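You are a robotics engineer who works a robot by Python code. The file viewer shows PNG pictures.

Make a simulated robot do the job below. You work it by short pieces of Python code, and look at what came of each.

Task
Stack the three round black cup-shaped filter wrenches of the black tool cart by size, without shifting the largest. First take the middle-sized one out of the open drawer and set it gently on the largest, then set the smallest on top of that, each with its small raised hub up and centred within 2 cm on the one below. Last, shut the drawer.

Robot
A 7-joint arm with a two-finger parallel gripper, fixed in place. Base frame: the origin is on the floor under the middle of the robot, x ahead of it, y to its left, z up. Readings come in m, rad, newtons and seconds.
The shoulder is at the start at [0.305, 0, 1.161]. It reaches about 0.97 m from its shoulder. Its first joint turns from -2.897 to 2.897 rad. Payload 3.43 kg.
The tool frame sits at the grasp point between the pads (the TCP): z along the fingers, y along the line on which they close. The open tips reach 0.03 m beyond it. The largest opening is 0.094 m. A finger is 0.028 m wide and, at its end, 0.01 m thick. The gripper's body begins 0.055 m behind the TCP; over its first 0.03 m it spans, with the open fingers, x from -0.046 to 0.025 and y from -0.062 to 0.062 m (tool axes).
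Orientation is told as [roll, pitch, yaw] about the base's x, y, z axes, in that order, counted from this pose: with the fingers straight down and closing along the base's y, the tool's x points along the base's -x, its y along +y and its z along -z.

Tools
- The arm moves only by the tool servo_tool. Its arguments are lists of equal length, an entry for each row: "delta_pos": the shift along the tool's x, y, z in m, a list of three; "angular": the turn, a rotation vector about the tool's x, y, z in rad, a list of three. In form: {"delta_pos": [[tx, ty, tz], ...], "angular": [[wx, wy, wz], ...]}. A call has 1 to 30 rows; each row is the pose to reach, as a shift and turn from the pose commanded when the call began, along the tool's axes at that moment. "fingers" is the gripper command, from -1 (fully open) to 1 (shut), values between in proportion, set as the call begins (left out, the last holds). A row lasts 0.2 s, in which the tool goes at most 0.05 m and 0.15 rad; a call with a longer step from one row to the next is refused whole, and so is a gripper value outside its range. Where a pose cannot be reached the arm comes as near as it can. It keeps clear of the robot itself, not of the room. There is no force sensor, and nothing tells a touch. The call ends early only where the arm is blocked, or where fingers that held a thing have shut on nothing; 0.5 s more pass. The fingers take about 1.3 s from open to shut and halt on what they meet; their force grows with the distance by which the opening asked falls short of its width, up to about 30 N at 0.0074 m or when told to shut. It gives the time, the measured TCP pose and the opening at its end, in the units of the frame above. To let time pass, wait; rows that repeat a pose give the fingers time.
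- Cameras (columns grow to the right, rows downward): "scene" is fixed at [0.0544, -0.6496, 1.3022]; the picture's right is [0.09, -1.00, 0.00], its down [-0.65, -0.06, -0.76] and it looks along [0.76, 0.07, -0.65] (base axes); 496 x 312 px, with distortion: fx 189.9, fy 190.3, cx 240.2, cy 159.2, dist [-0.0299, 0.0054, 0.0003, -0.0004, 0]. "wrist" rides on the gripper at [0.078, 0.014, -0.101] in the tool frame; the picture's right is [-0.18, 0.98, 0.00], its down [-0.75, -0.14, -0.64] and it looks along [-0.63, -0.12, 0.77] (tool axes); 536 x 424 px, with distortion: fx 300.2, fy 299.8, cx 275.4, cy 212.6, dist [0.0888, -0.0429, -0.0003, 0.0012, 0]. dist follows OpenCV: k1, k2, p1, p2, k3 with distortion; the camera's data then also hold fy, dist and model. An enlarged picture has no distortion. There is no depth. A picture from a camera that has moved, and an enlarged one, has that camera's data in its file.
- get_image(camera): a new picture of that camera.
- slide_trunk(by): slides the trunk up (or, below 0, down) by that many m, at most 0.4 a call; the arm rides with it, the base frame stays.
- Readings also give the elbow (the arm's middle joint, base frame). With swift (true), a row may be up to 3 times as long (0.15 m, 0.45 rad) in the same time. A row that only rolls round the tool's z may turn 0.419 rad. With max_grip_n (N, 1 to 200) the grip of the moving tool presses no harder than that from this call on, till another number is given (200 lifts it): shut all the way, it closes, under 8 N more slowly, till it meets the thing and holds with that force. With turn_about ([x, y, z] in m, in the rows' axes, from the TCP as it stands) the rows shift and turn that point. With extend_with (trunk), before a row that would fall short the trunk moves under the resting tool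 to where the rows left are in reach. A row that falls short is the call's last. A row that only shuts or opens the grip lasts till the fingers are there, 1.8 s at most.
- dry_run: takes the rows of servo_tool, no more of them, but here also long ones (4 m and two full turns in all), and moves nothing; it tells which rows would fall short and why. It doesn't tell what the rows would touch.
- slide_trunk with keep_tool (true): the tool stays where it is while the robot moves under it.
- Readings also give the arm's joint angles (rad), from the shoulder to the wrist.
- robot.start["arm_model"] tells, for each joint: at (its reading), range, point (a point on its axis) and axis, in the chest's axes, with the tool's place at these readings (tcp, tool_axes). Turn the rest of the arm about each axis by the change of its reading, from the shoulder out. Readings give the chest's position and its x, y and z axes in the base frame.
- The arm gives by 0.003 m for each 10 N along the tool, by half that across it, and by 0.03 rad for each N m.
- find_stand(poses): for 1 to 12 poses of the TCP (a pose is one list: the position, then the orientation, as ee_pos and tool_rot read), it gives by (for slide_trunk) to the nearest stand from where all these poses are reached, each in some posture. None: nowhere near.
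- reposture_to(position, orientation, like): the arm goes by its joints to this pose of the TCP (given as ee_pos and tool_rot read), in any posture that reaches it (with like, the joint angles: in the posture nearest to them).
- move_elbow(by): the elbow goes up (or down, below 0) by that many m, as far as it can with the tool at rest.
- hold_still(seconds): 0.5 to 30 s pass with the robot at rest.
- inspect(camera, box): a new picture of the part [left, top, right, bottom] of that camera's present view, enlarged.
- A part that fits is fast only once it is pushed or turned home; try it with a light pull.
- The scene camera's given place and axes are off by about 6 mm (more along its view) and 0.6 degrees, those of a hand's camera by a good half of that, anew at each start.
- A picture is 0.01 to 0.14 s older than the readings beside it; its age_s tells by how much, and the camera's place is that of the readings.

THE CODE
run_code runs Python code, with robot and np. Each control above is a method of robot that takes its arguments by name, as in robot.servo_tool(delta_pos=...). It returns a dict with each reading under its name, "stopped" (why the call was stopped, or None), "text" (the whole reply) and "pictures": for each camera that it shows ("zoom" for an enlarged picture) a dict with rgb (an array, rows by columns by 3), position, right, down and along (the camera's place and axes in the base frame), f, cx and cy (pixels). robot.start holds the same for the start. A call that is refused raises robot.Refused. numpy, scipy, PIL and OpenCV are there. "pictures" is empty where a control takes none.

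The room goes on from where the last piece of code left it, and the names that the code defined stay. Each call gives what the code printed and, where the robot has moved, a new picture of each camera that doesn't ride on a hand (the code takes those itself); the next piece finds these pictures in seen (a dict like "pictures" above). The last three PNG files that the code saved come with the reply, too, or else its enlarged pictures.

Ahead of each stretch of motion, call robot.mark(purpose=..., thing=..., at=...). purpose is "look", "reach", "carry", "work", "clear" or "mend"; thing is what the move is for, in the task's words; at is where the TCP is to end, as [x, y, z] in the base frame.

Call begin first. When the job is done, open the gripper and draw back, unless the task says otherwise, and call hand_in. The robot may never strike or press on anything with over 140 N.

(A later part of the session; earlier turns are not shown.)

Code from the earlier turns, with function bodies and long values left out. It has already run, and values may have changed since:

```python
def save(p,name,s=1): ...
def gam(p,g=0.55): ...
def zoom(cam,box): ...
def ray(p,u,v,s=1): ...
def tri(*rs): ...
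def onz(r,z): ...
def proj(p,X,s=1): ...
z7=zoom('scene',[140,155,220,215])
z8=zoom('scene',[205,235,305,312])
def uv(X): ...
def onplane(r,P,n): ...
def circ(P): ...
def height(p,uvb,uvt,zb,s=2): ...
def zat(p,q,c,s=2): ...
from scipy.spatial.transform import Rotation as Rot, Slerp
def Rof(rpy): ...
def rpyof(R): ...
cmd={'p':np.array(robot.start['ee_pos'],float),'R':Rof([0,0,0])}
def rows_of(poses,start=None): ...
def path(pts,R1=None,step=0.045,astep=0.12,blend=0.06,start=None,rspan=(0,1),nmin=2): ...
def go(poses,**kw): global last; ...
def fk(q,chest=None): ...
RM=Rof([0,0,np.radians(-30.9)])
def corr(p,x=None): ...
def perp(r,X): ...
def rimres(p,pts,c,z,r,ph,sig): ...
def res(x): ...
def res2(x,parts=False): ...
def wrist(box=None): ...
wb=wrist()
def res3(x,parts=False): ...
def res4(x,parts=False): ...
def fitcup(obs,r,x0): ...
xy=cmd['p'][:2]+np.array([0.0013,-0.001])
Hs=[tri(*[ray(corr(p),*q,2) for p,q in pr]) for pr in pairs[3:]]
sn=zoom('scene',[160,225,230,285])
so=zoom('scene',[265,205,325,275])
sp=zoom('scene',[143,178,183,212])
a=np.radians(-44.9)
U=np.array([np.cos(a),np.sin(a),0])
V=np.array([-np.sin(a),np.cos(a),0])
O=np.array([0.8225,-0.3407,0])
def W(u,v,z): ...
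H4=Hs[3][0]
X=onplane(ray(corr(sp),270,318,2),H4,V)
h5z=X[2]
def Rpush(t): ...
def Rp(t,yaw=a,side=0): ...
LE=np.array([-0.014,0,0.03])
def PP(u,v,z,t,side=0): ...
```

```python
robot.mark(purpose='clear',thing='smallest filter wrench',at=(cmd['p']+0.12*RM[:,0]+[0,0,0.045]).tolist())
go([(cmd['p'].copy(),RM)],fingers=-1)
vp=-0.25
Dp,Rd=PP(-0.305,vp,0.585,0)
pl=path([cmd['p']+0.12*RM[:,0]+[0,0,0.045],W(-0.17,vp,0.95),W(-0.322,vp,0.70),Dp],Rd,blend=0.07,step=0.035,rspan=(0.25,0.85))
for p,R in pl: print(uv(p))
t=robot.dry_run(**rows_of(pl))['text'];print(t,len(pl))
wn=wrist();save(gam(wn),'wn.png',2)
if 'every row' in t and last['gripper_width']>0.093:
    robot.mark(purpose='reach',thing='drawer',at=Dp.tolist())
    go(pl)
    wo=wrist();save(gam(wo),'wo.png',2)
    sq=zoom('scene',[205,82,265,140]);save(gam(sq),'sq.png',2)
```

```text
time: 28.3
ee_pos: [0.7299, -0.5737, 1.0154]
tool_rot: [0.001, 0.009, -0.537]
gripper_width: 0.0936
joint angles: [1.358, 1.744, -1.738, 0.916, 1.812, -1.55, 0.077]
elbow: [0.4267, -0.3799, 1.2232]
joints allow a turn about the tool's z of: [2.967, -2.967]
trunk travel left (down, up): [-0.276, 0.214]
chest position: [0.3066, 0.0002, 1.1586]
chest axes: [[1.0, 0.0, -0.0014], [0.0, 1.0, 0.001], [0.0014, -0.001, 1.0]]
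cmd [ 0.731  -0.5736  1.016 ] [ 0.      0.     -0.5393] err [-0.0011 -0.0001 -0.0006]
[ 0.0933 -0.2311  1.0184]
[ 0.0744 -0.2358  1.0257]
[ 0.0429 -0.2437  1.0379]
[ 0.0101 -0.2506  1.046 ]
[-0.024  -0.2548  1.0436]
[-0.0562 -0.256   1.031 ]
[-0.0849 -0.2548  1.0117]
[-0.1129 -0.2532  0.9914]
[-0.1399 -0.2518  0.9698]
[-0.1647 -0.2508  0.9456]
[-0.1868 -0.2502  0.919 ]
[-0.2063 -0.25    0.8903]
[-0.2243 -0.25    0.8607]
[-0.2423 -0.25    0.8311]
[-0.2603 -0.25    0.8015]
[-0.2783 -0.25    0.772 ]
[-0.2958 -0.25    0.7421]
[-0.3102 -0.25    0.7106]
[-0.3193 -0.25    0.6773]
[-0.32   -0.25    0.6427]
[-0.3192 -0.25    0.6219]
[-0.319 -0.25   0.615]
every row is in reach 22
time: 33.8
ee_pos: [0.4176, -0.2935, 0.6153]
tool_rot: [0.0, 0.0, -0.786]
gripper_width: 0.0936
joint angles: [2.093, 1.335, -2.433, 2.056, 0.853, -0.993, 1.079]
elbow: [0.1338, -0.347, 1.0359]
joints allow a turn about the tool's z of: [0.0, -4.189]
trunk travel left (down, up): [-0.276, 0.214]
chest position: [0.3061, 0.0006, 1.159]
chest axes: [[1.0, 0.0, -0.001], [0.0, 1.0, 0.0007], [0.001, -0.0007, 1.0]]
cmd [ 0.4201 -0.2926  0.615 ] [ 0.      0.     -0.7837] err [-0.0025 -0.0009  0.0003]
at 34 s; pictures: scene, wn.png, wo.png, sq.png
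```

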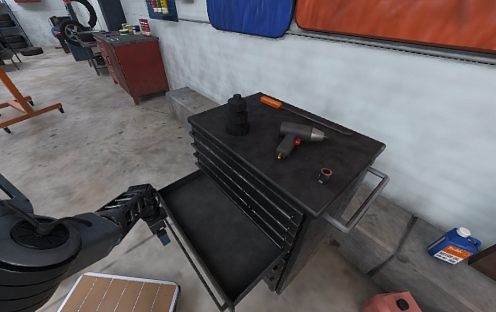

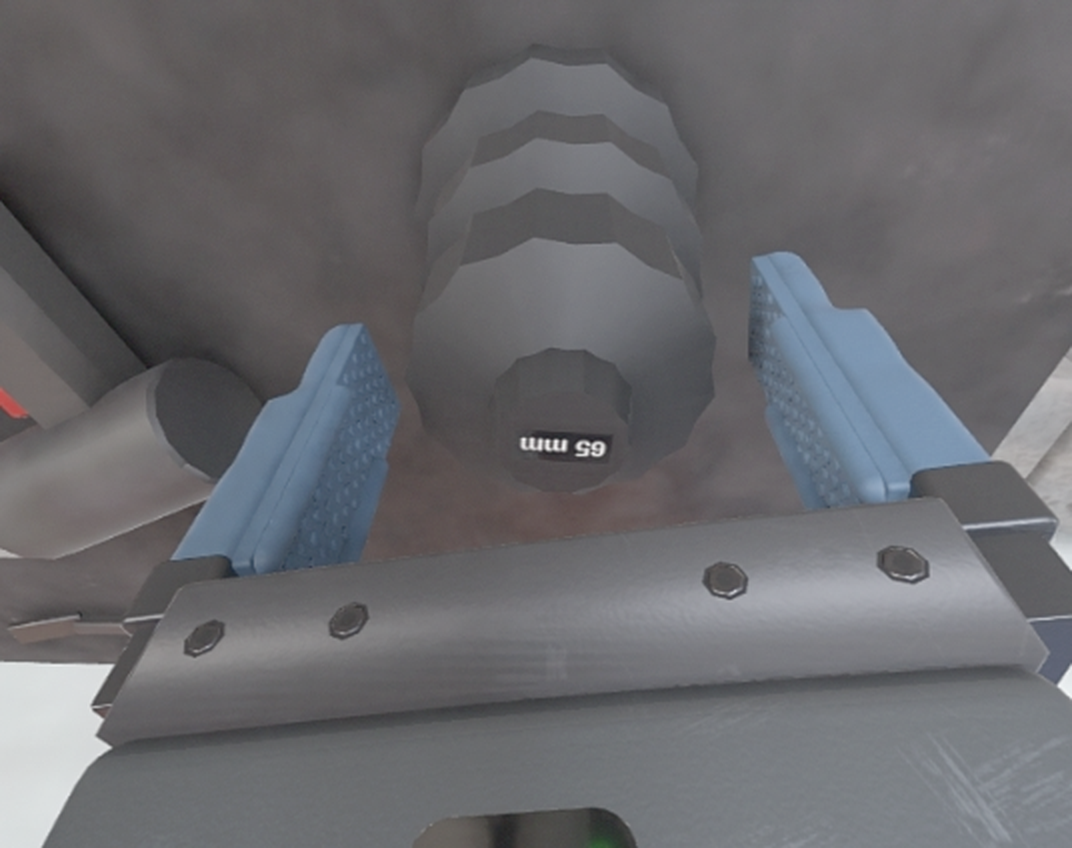

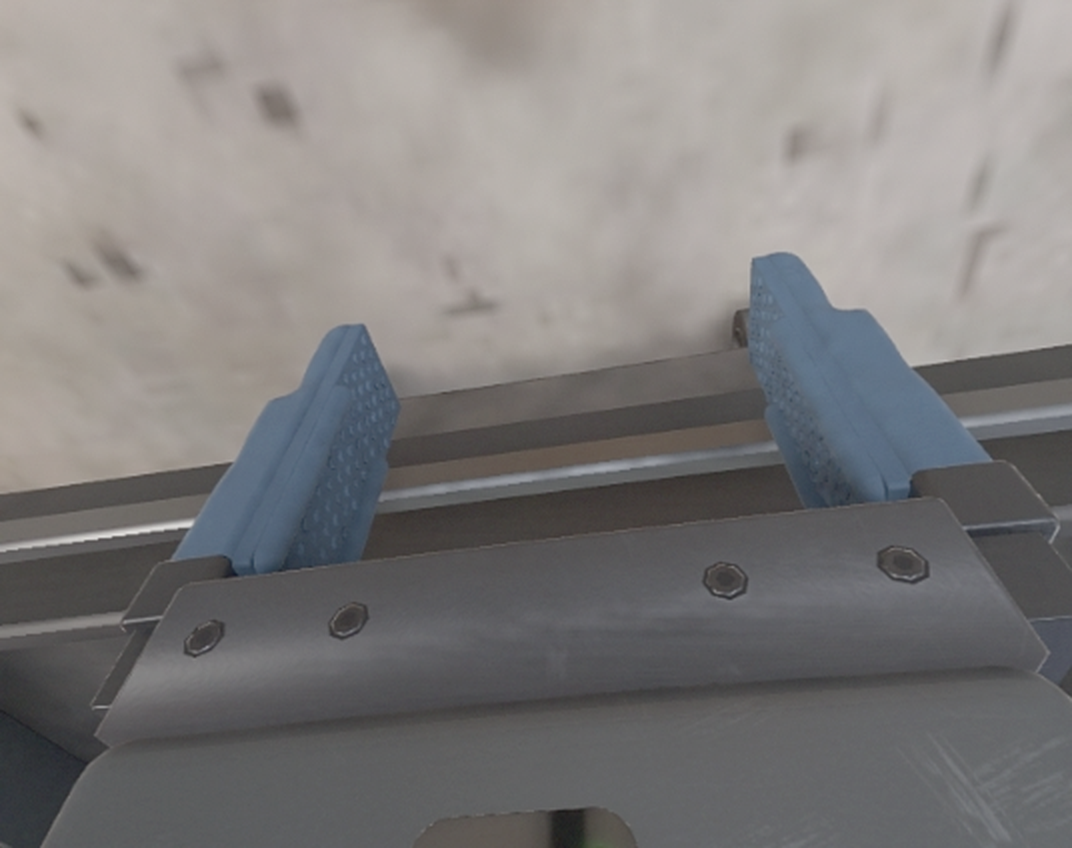

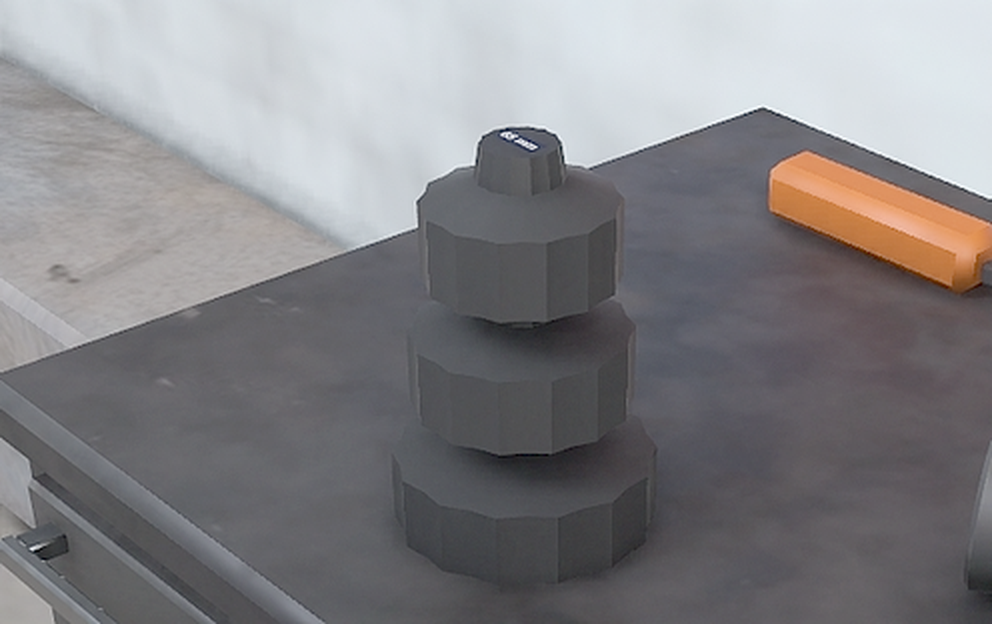

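```python
for q in [(570,444),(570,466),(570,476),(570,487),(50,515),(50,545),(1020,385),(1020,415)]:
    print(q,uv(onplane(ray(corr(wo),*q,2),W(-0.287,0,0),U)))
def pushpose(u):
    f=np.clip((u+0.275)/0.205,0,1);f=0.5*f+0.5*f*f*(3-2*f)
    return PP(u,vp,0.585+0.003*f,38*f)
st=np.array([4,7,8,9,12]+[15]*12+[13,10,7,5.]);us=-0.305+np.cumsum(st)/st.sum()*0.25
pl=[pushpose(u) for u in us];print(us,robot.dry_run(**rows_of(pl+[pushpose(-0.03)]))['text'])
```

```text
(570, 444) [-0.287  -0.2547  0.5888]
(570, 466) [-0.287  -0.2549  0.598 ]
(570, 476) [-0.287  -0.255   0.6019]
(570, 487) [-0.287  -0.2551  0.606 ]
(50, 515) [-0.287  -0.4181  0.5897]
(50, 545) [-0.287  -0.4089  0.6027]
(1020, 385) [-0.287  -0.1377  0.5886]
(1020, 415) [-0.287  -0.1436  0.5996]
[-0.3011 -0.2942 -0.2864 -0.2775 -0.2658 -0.2511 -0.2364 -0.2217 -0.207
 -0.1923 -0.1775 -0.1628 -0.1481 -0.1334 -0.1187 -0.104  -0.0893 -0.0766
 -0.0668 -0.0599 -0.055 ] every row is in reach
at 34 s; pictures: scene
```

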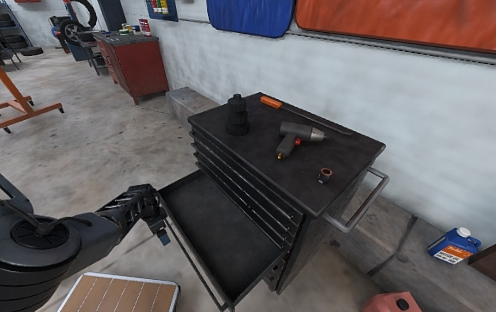

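```python
def pushpose(u):
    f=np.clip((u+0.275)/0.205,0,1);f=0.5*f+0.5*f*f*(3-2*f)
    return PP(u,vp,np.interp(u,[-0.305,-0.287],[0.585,0.588])+0.004*f,38*f)
pl=[pushpose(u) for u in us]
robot.mark(purpose='work',thing='drawer',at=pushpose(-0.034)[0].tolist())
go(pl)
print('lead',uv(np.array(last['ee_pos'])+Rof(last['tool_rot'])@LE))
wp=wrist();save(gam(wp),'wp.png',2)
sr=zoom('scene',[180,130,310,280]);save(gam(sr),'sr.png',2)
ss=zoom('scene',[255,220,310,280]);save(gam(ss),'ss.png',2)
```

```text
time: 38.4
ee_pos: [0.5866, -0.4582, 0.6082]
tool_rot: [-0.001, -0.657, -0.787]
gripper_width: 0.0936
joint angles: [2.0, 1.089, -2.176, 1.665, 0.26, -0.71, 1.21]
elbow: [0.1903, -0.33, 0.9548]
joints allow a turn about the tool's z of: [3.142, -5.061]
trunk travel left (down, up): [-0.276, 0.214]
chest position: [0.3062, 0.0006, 1.1591]
chest axes: [[1.0, 0.0, -0.001], [0.0, 1.0, 0.0007], [0.001, -0.0007, 1.0]]
cmd [ 0.5862 -0.4581  0.607 ] [-0.     -0.6632 -0.7837] err [ 0.0004 -0.0001  0.0012]
lead [-0.0547 -0.2499  0.593 ]
at 38 s; pictures: scene, wp.png, sr.png, ss.png
```

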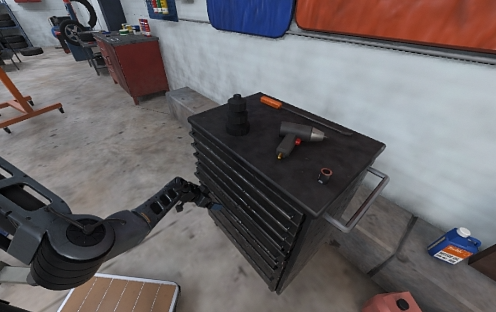

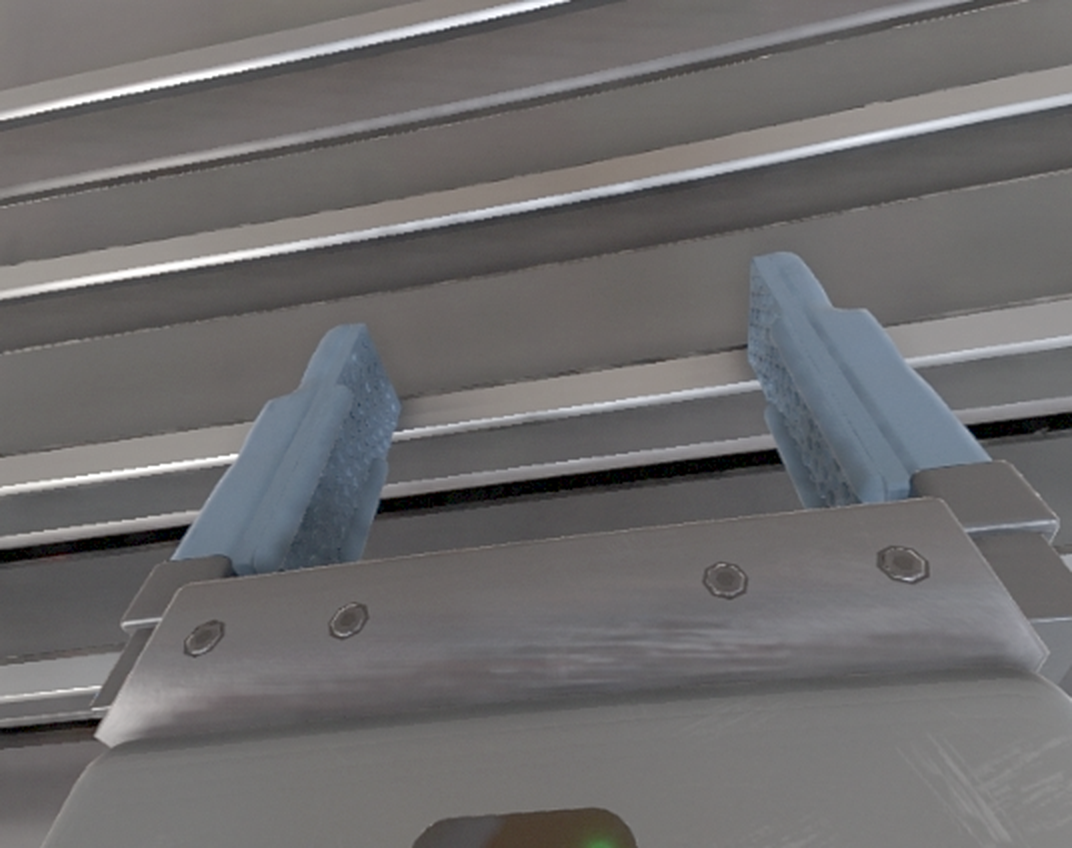

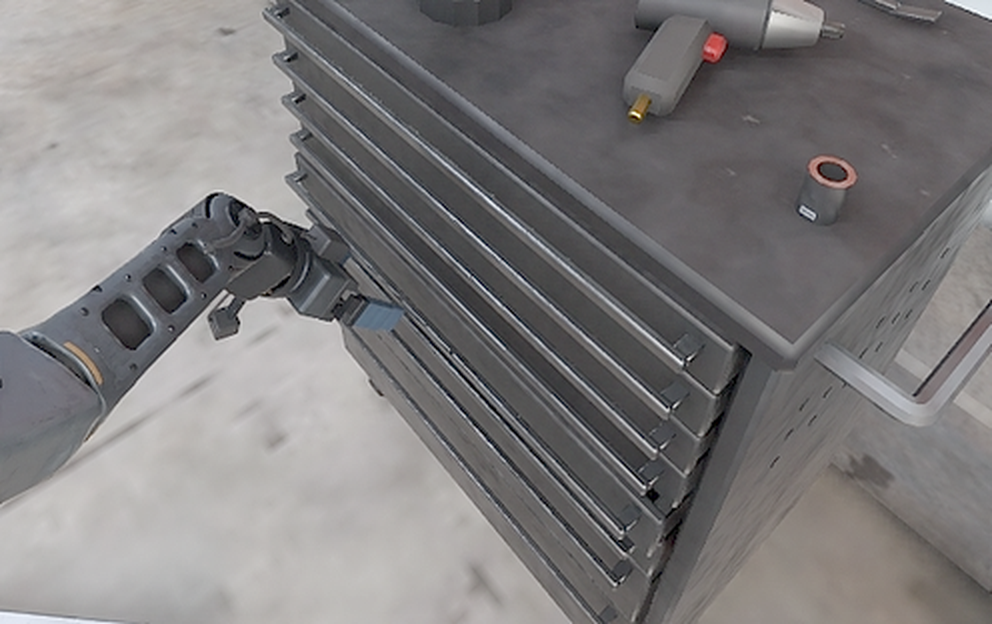

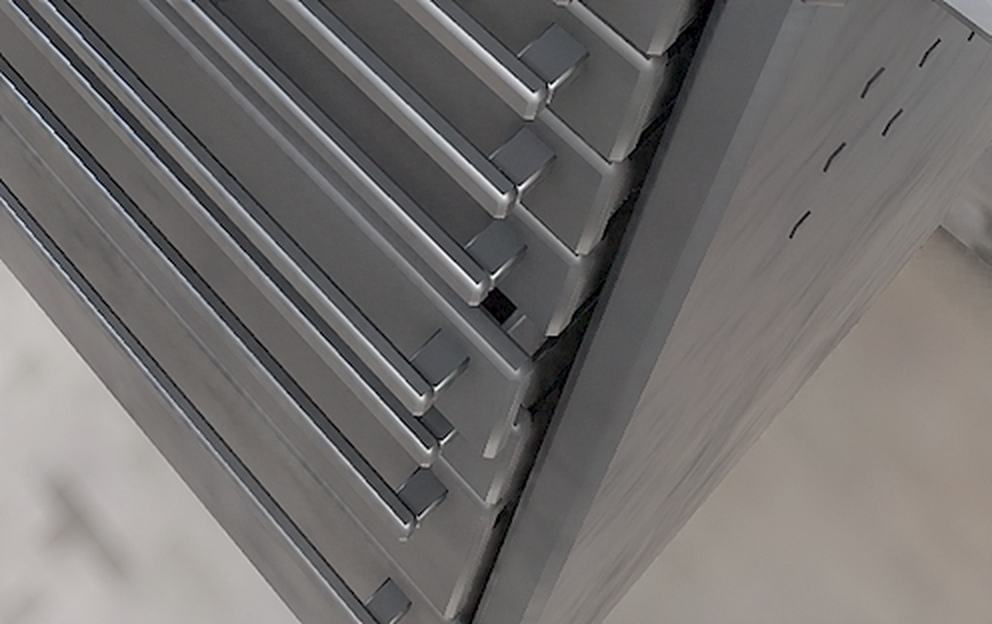

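```python
hs=[uv(onplane(ray(corr(ss),*q,2),W(0,-0.6115,0),V)) for q in [(537,92),(507,194),(481,283),(425,394),(431,448),(408,522)]]
for h in hs: print(h)
rem=(hs[2][0]+hs[4][0])/2-hs[3][0];print('left',rem)
if 0.01<rem<0.03:
    ue=-0.055+rem+0.003
    go([pushpose(-0.055+(ue+0.055)*f) for f in (0.15,0.35,0.53,0.68,0.79,0.87,0.94,1)])
    print('lead',ue,uv(np.array(last['ee_pos'])+Rof(last['tool_rot'])@LE))
    st_=zoom('scene',[255,220,310,280]);save(gam(st_),'st.png',2)
    wq=wrist();save(gam(wq),'wq.png',2)
```

```text
[-0.0307 -0.6115  0.7762]
[-0.0307 -0.6115  0.7157]
[-0.0305 -0.6115  0.6553]
[-0.0478 -0.6115  0.596 ]
[-0.0317 -0.6115  0.522 ]
[-0.0328 -0.6115  0.4507]
left 0.016678133821330314
time: 40.2
ee_pos: [0.5988, -0.4718, 0.6073]
tool_rot: [-0.003, -0.657, -0.787]
gripper_width: 0.0936
joint angles: [1.958, 1.094, -2.152, 1.618, 0.295, -0.695, 1.197]
elbow: [0.2047, -0.337, 0.9596]
joints allow a turn about the tool's z of: [3.142, -5.061]
trunk travel left (down, up): [-0.276, 0.214]
chest position: [0.3061, 0.0007, 1.1592]
chest axes: [[1.0, 0.0, -0.001], [0.0, 1.0, 0.0006], [0.001, -0.0006, 1.0]]
cmd [ 0.6001 -0.472   0.607 ] [-0.     -0.6632 -0.7837] err [-0.0013  0.0002  0.0003]
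lead -0.035321866178669684 [-0.0365 -0.251   0.5921]
at 40 s; pictures: scene, st.png, wq.png
```

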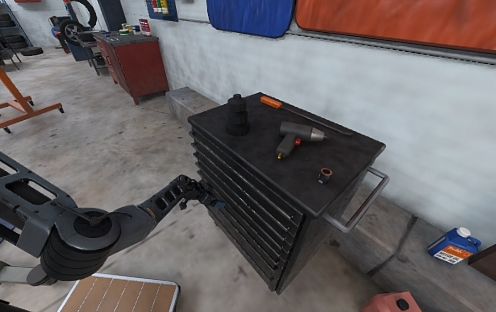

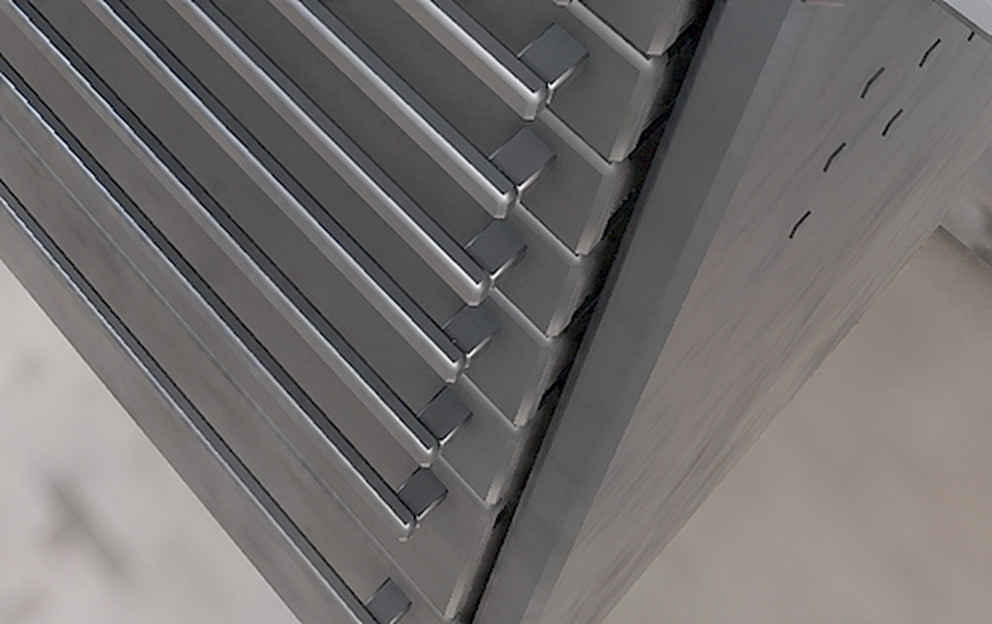

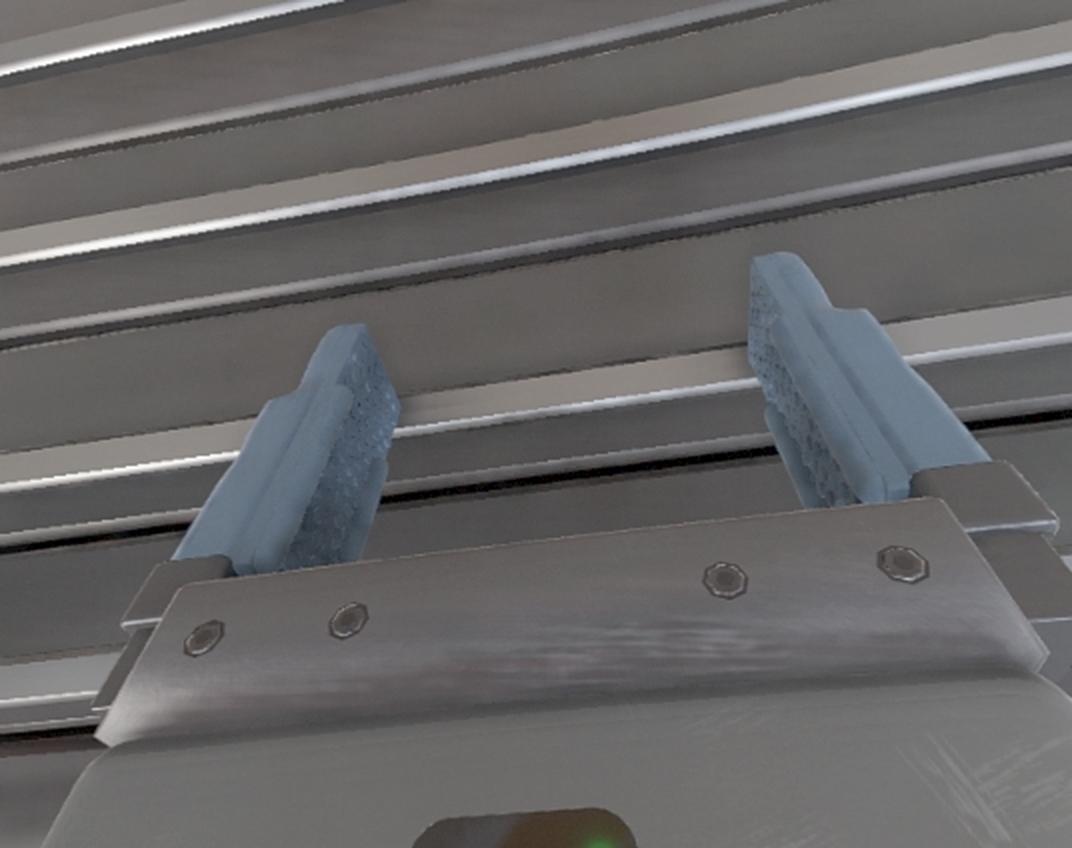

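```python
print(uv(onplane(ray(corr(st_),457,362,2),W(0,-0.6115,0),V)))
Pe,Re=PP(-0.17,-0.21,0.66,25)
pl=path([Pe],Re,step=0.03)
t=robot.dry_run(**rows_of(pl))['text'];print(t)
if 'every row' in t:
    robot.mark(purpose='clear',thing='drawer',at=Pe.tolist())
    go(pl)
su=zoom('scene',[255,220,310,280]);save(gam(su),'su.png',2)
sv=zoom('scene',[205,82,265,140]);save(gam(sv),'sv.png',2)
sw=zoom('scene',[130,70,410,312]);save(gam(sw),'sw.png',2)
```

```text
[-0.0311 -0.6115  0.5957]
every row is in reach
time: 42.1
ee_pos: [0.5332, -0.3518, 0.6826]
tool_rot: [0.002, -0.434, -0.785]
gripper_width: 0.0936
joint angles: [2.075, 1.272, -2.239, 2.115, 0.49, -1.025, 1.246]
elbow: [0.1494, -0.3488, 1.0183]
joints allow a turn about the tool's z of: [0.0, -4.887]
trunk travel left (down, up): [-0.276, 0.214]
chest position: [0.3063, -0.0003, 1.1606]
chest axes: [[1.0, 0.0, -0.001], [0.0, 1.0, 0.0007], [0.001, -0.0007, 1.0]]
cmd [ 0.5359 -0.3515  0.6813] [ 0.     -0.4363 -0.7837] err [-0.0027 -0.0003  0.0013]
at 42 s; pictures: scene, su.png, sv.png, sw.png
```

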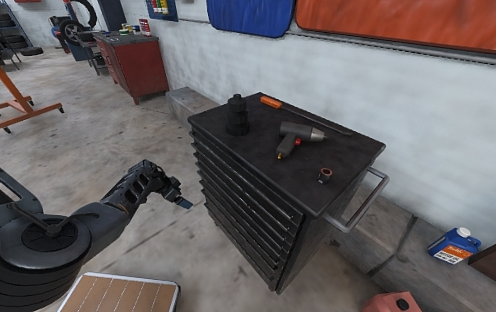

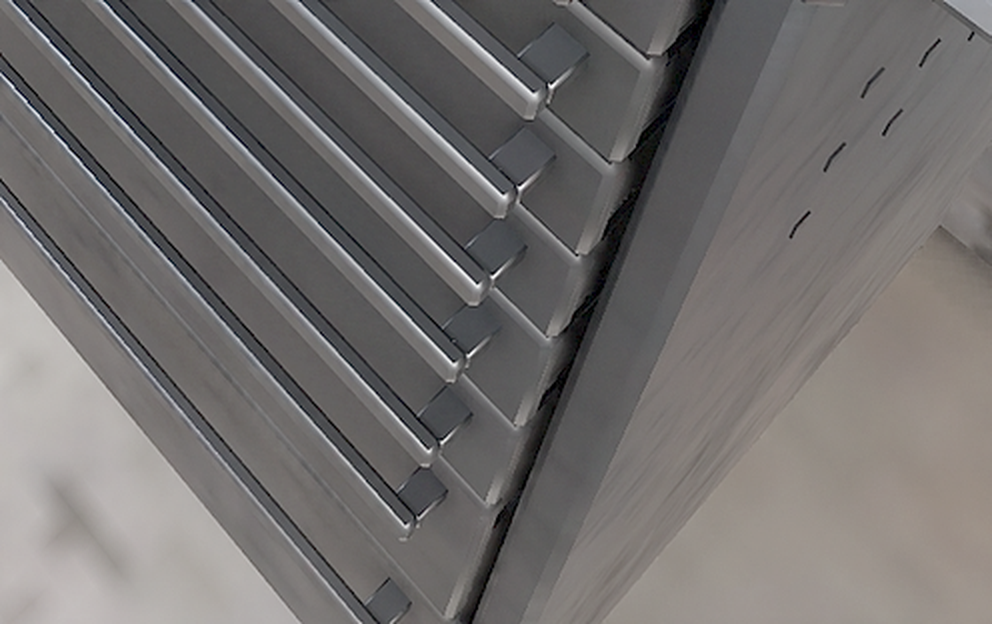

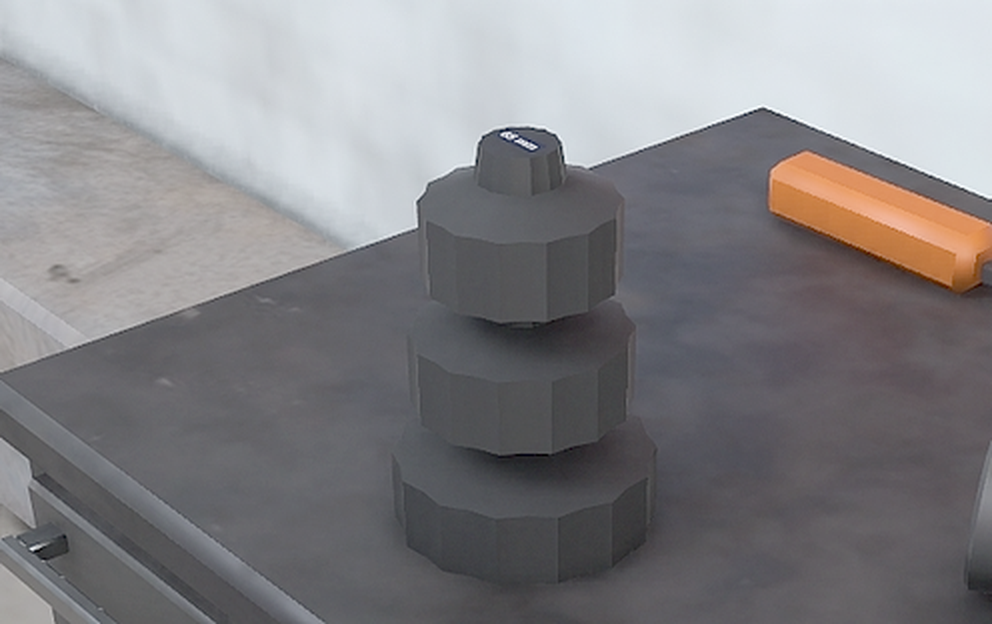

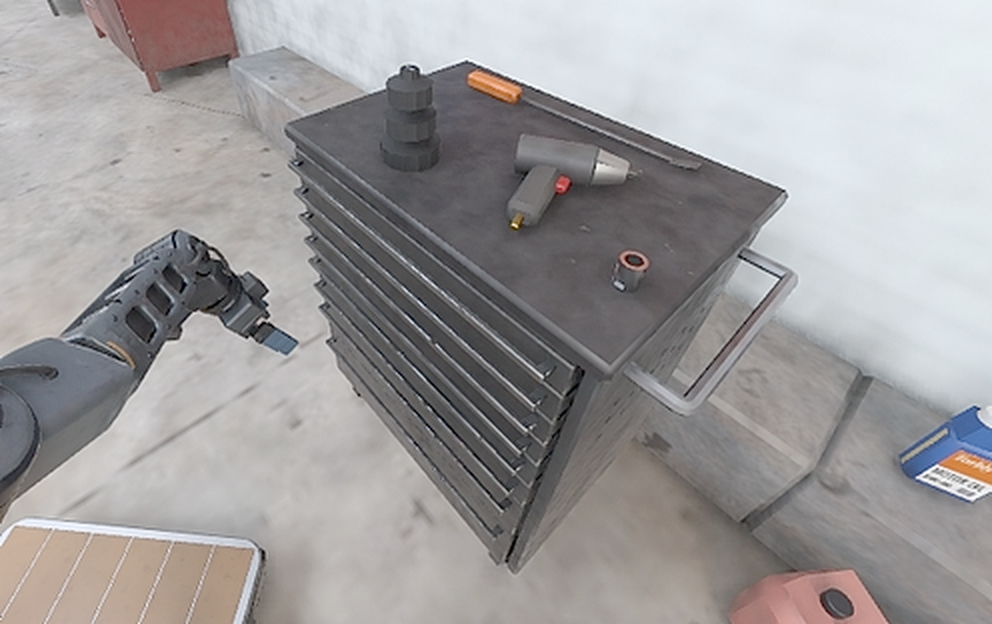

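Request:
hand_in()

```text
Handed in.
```

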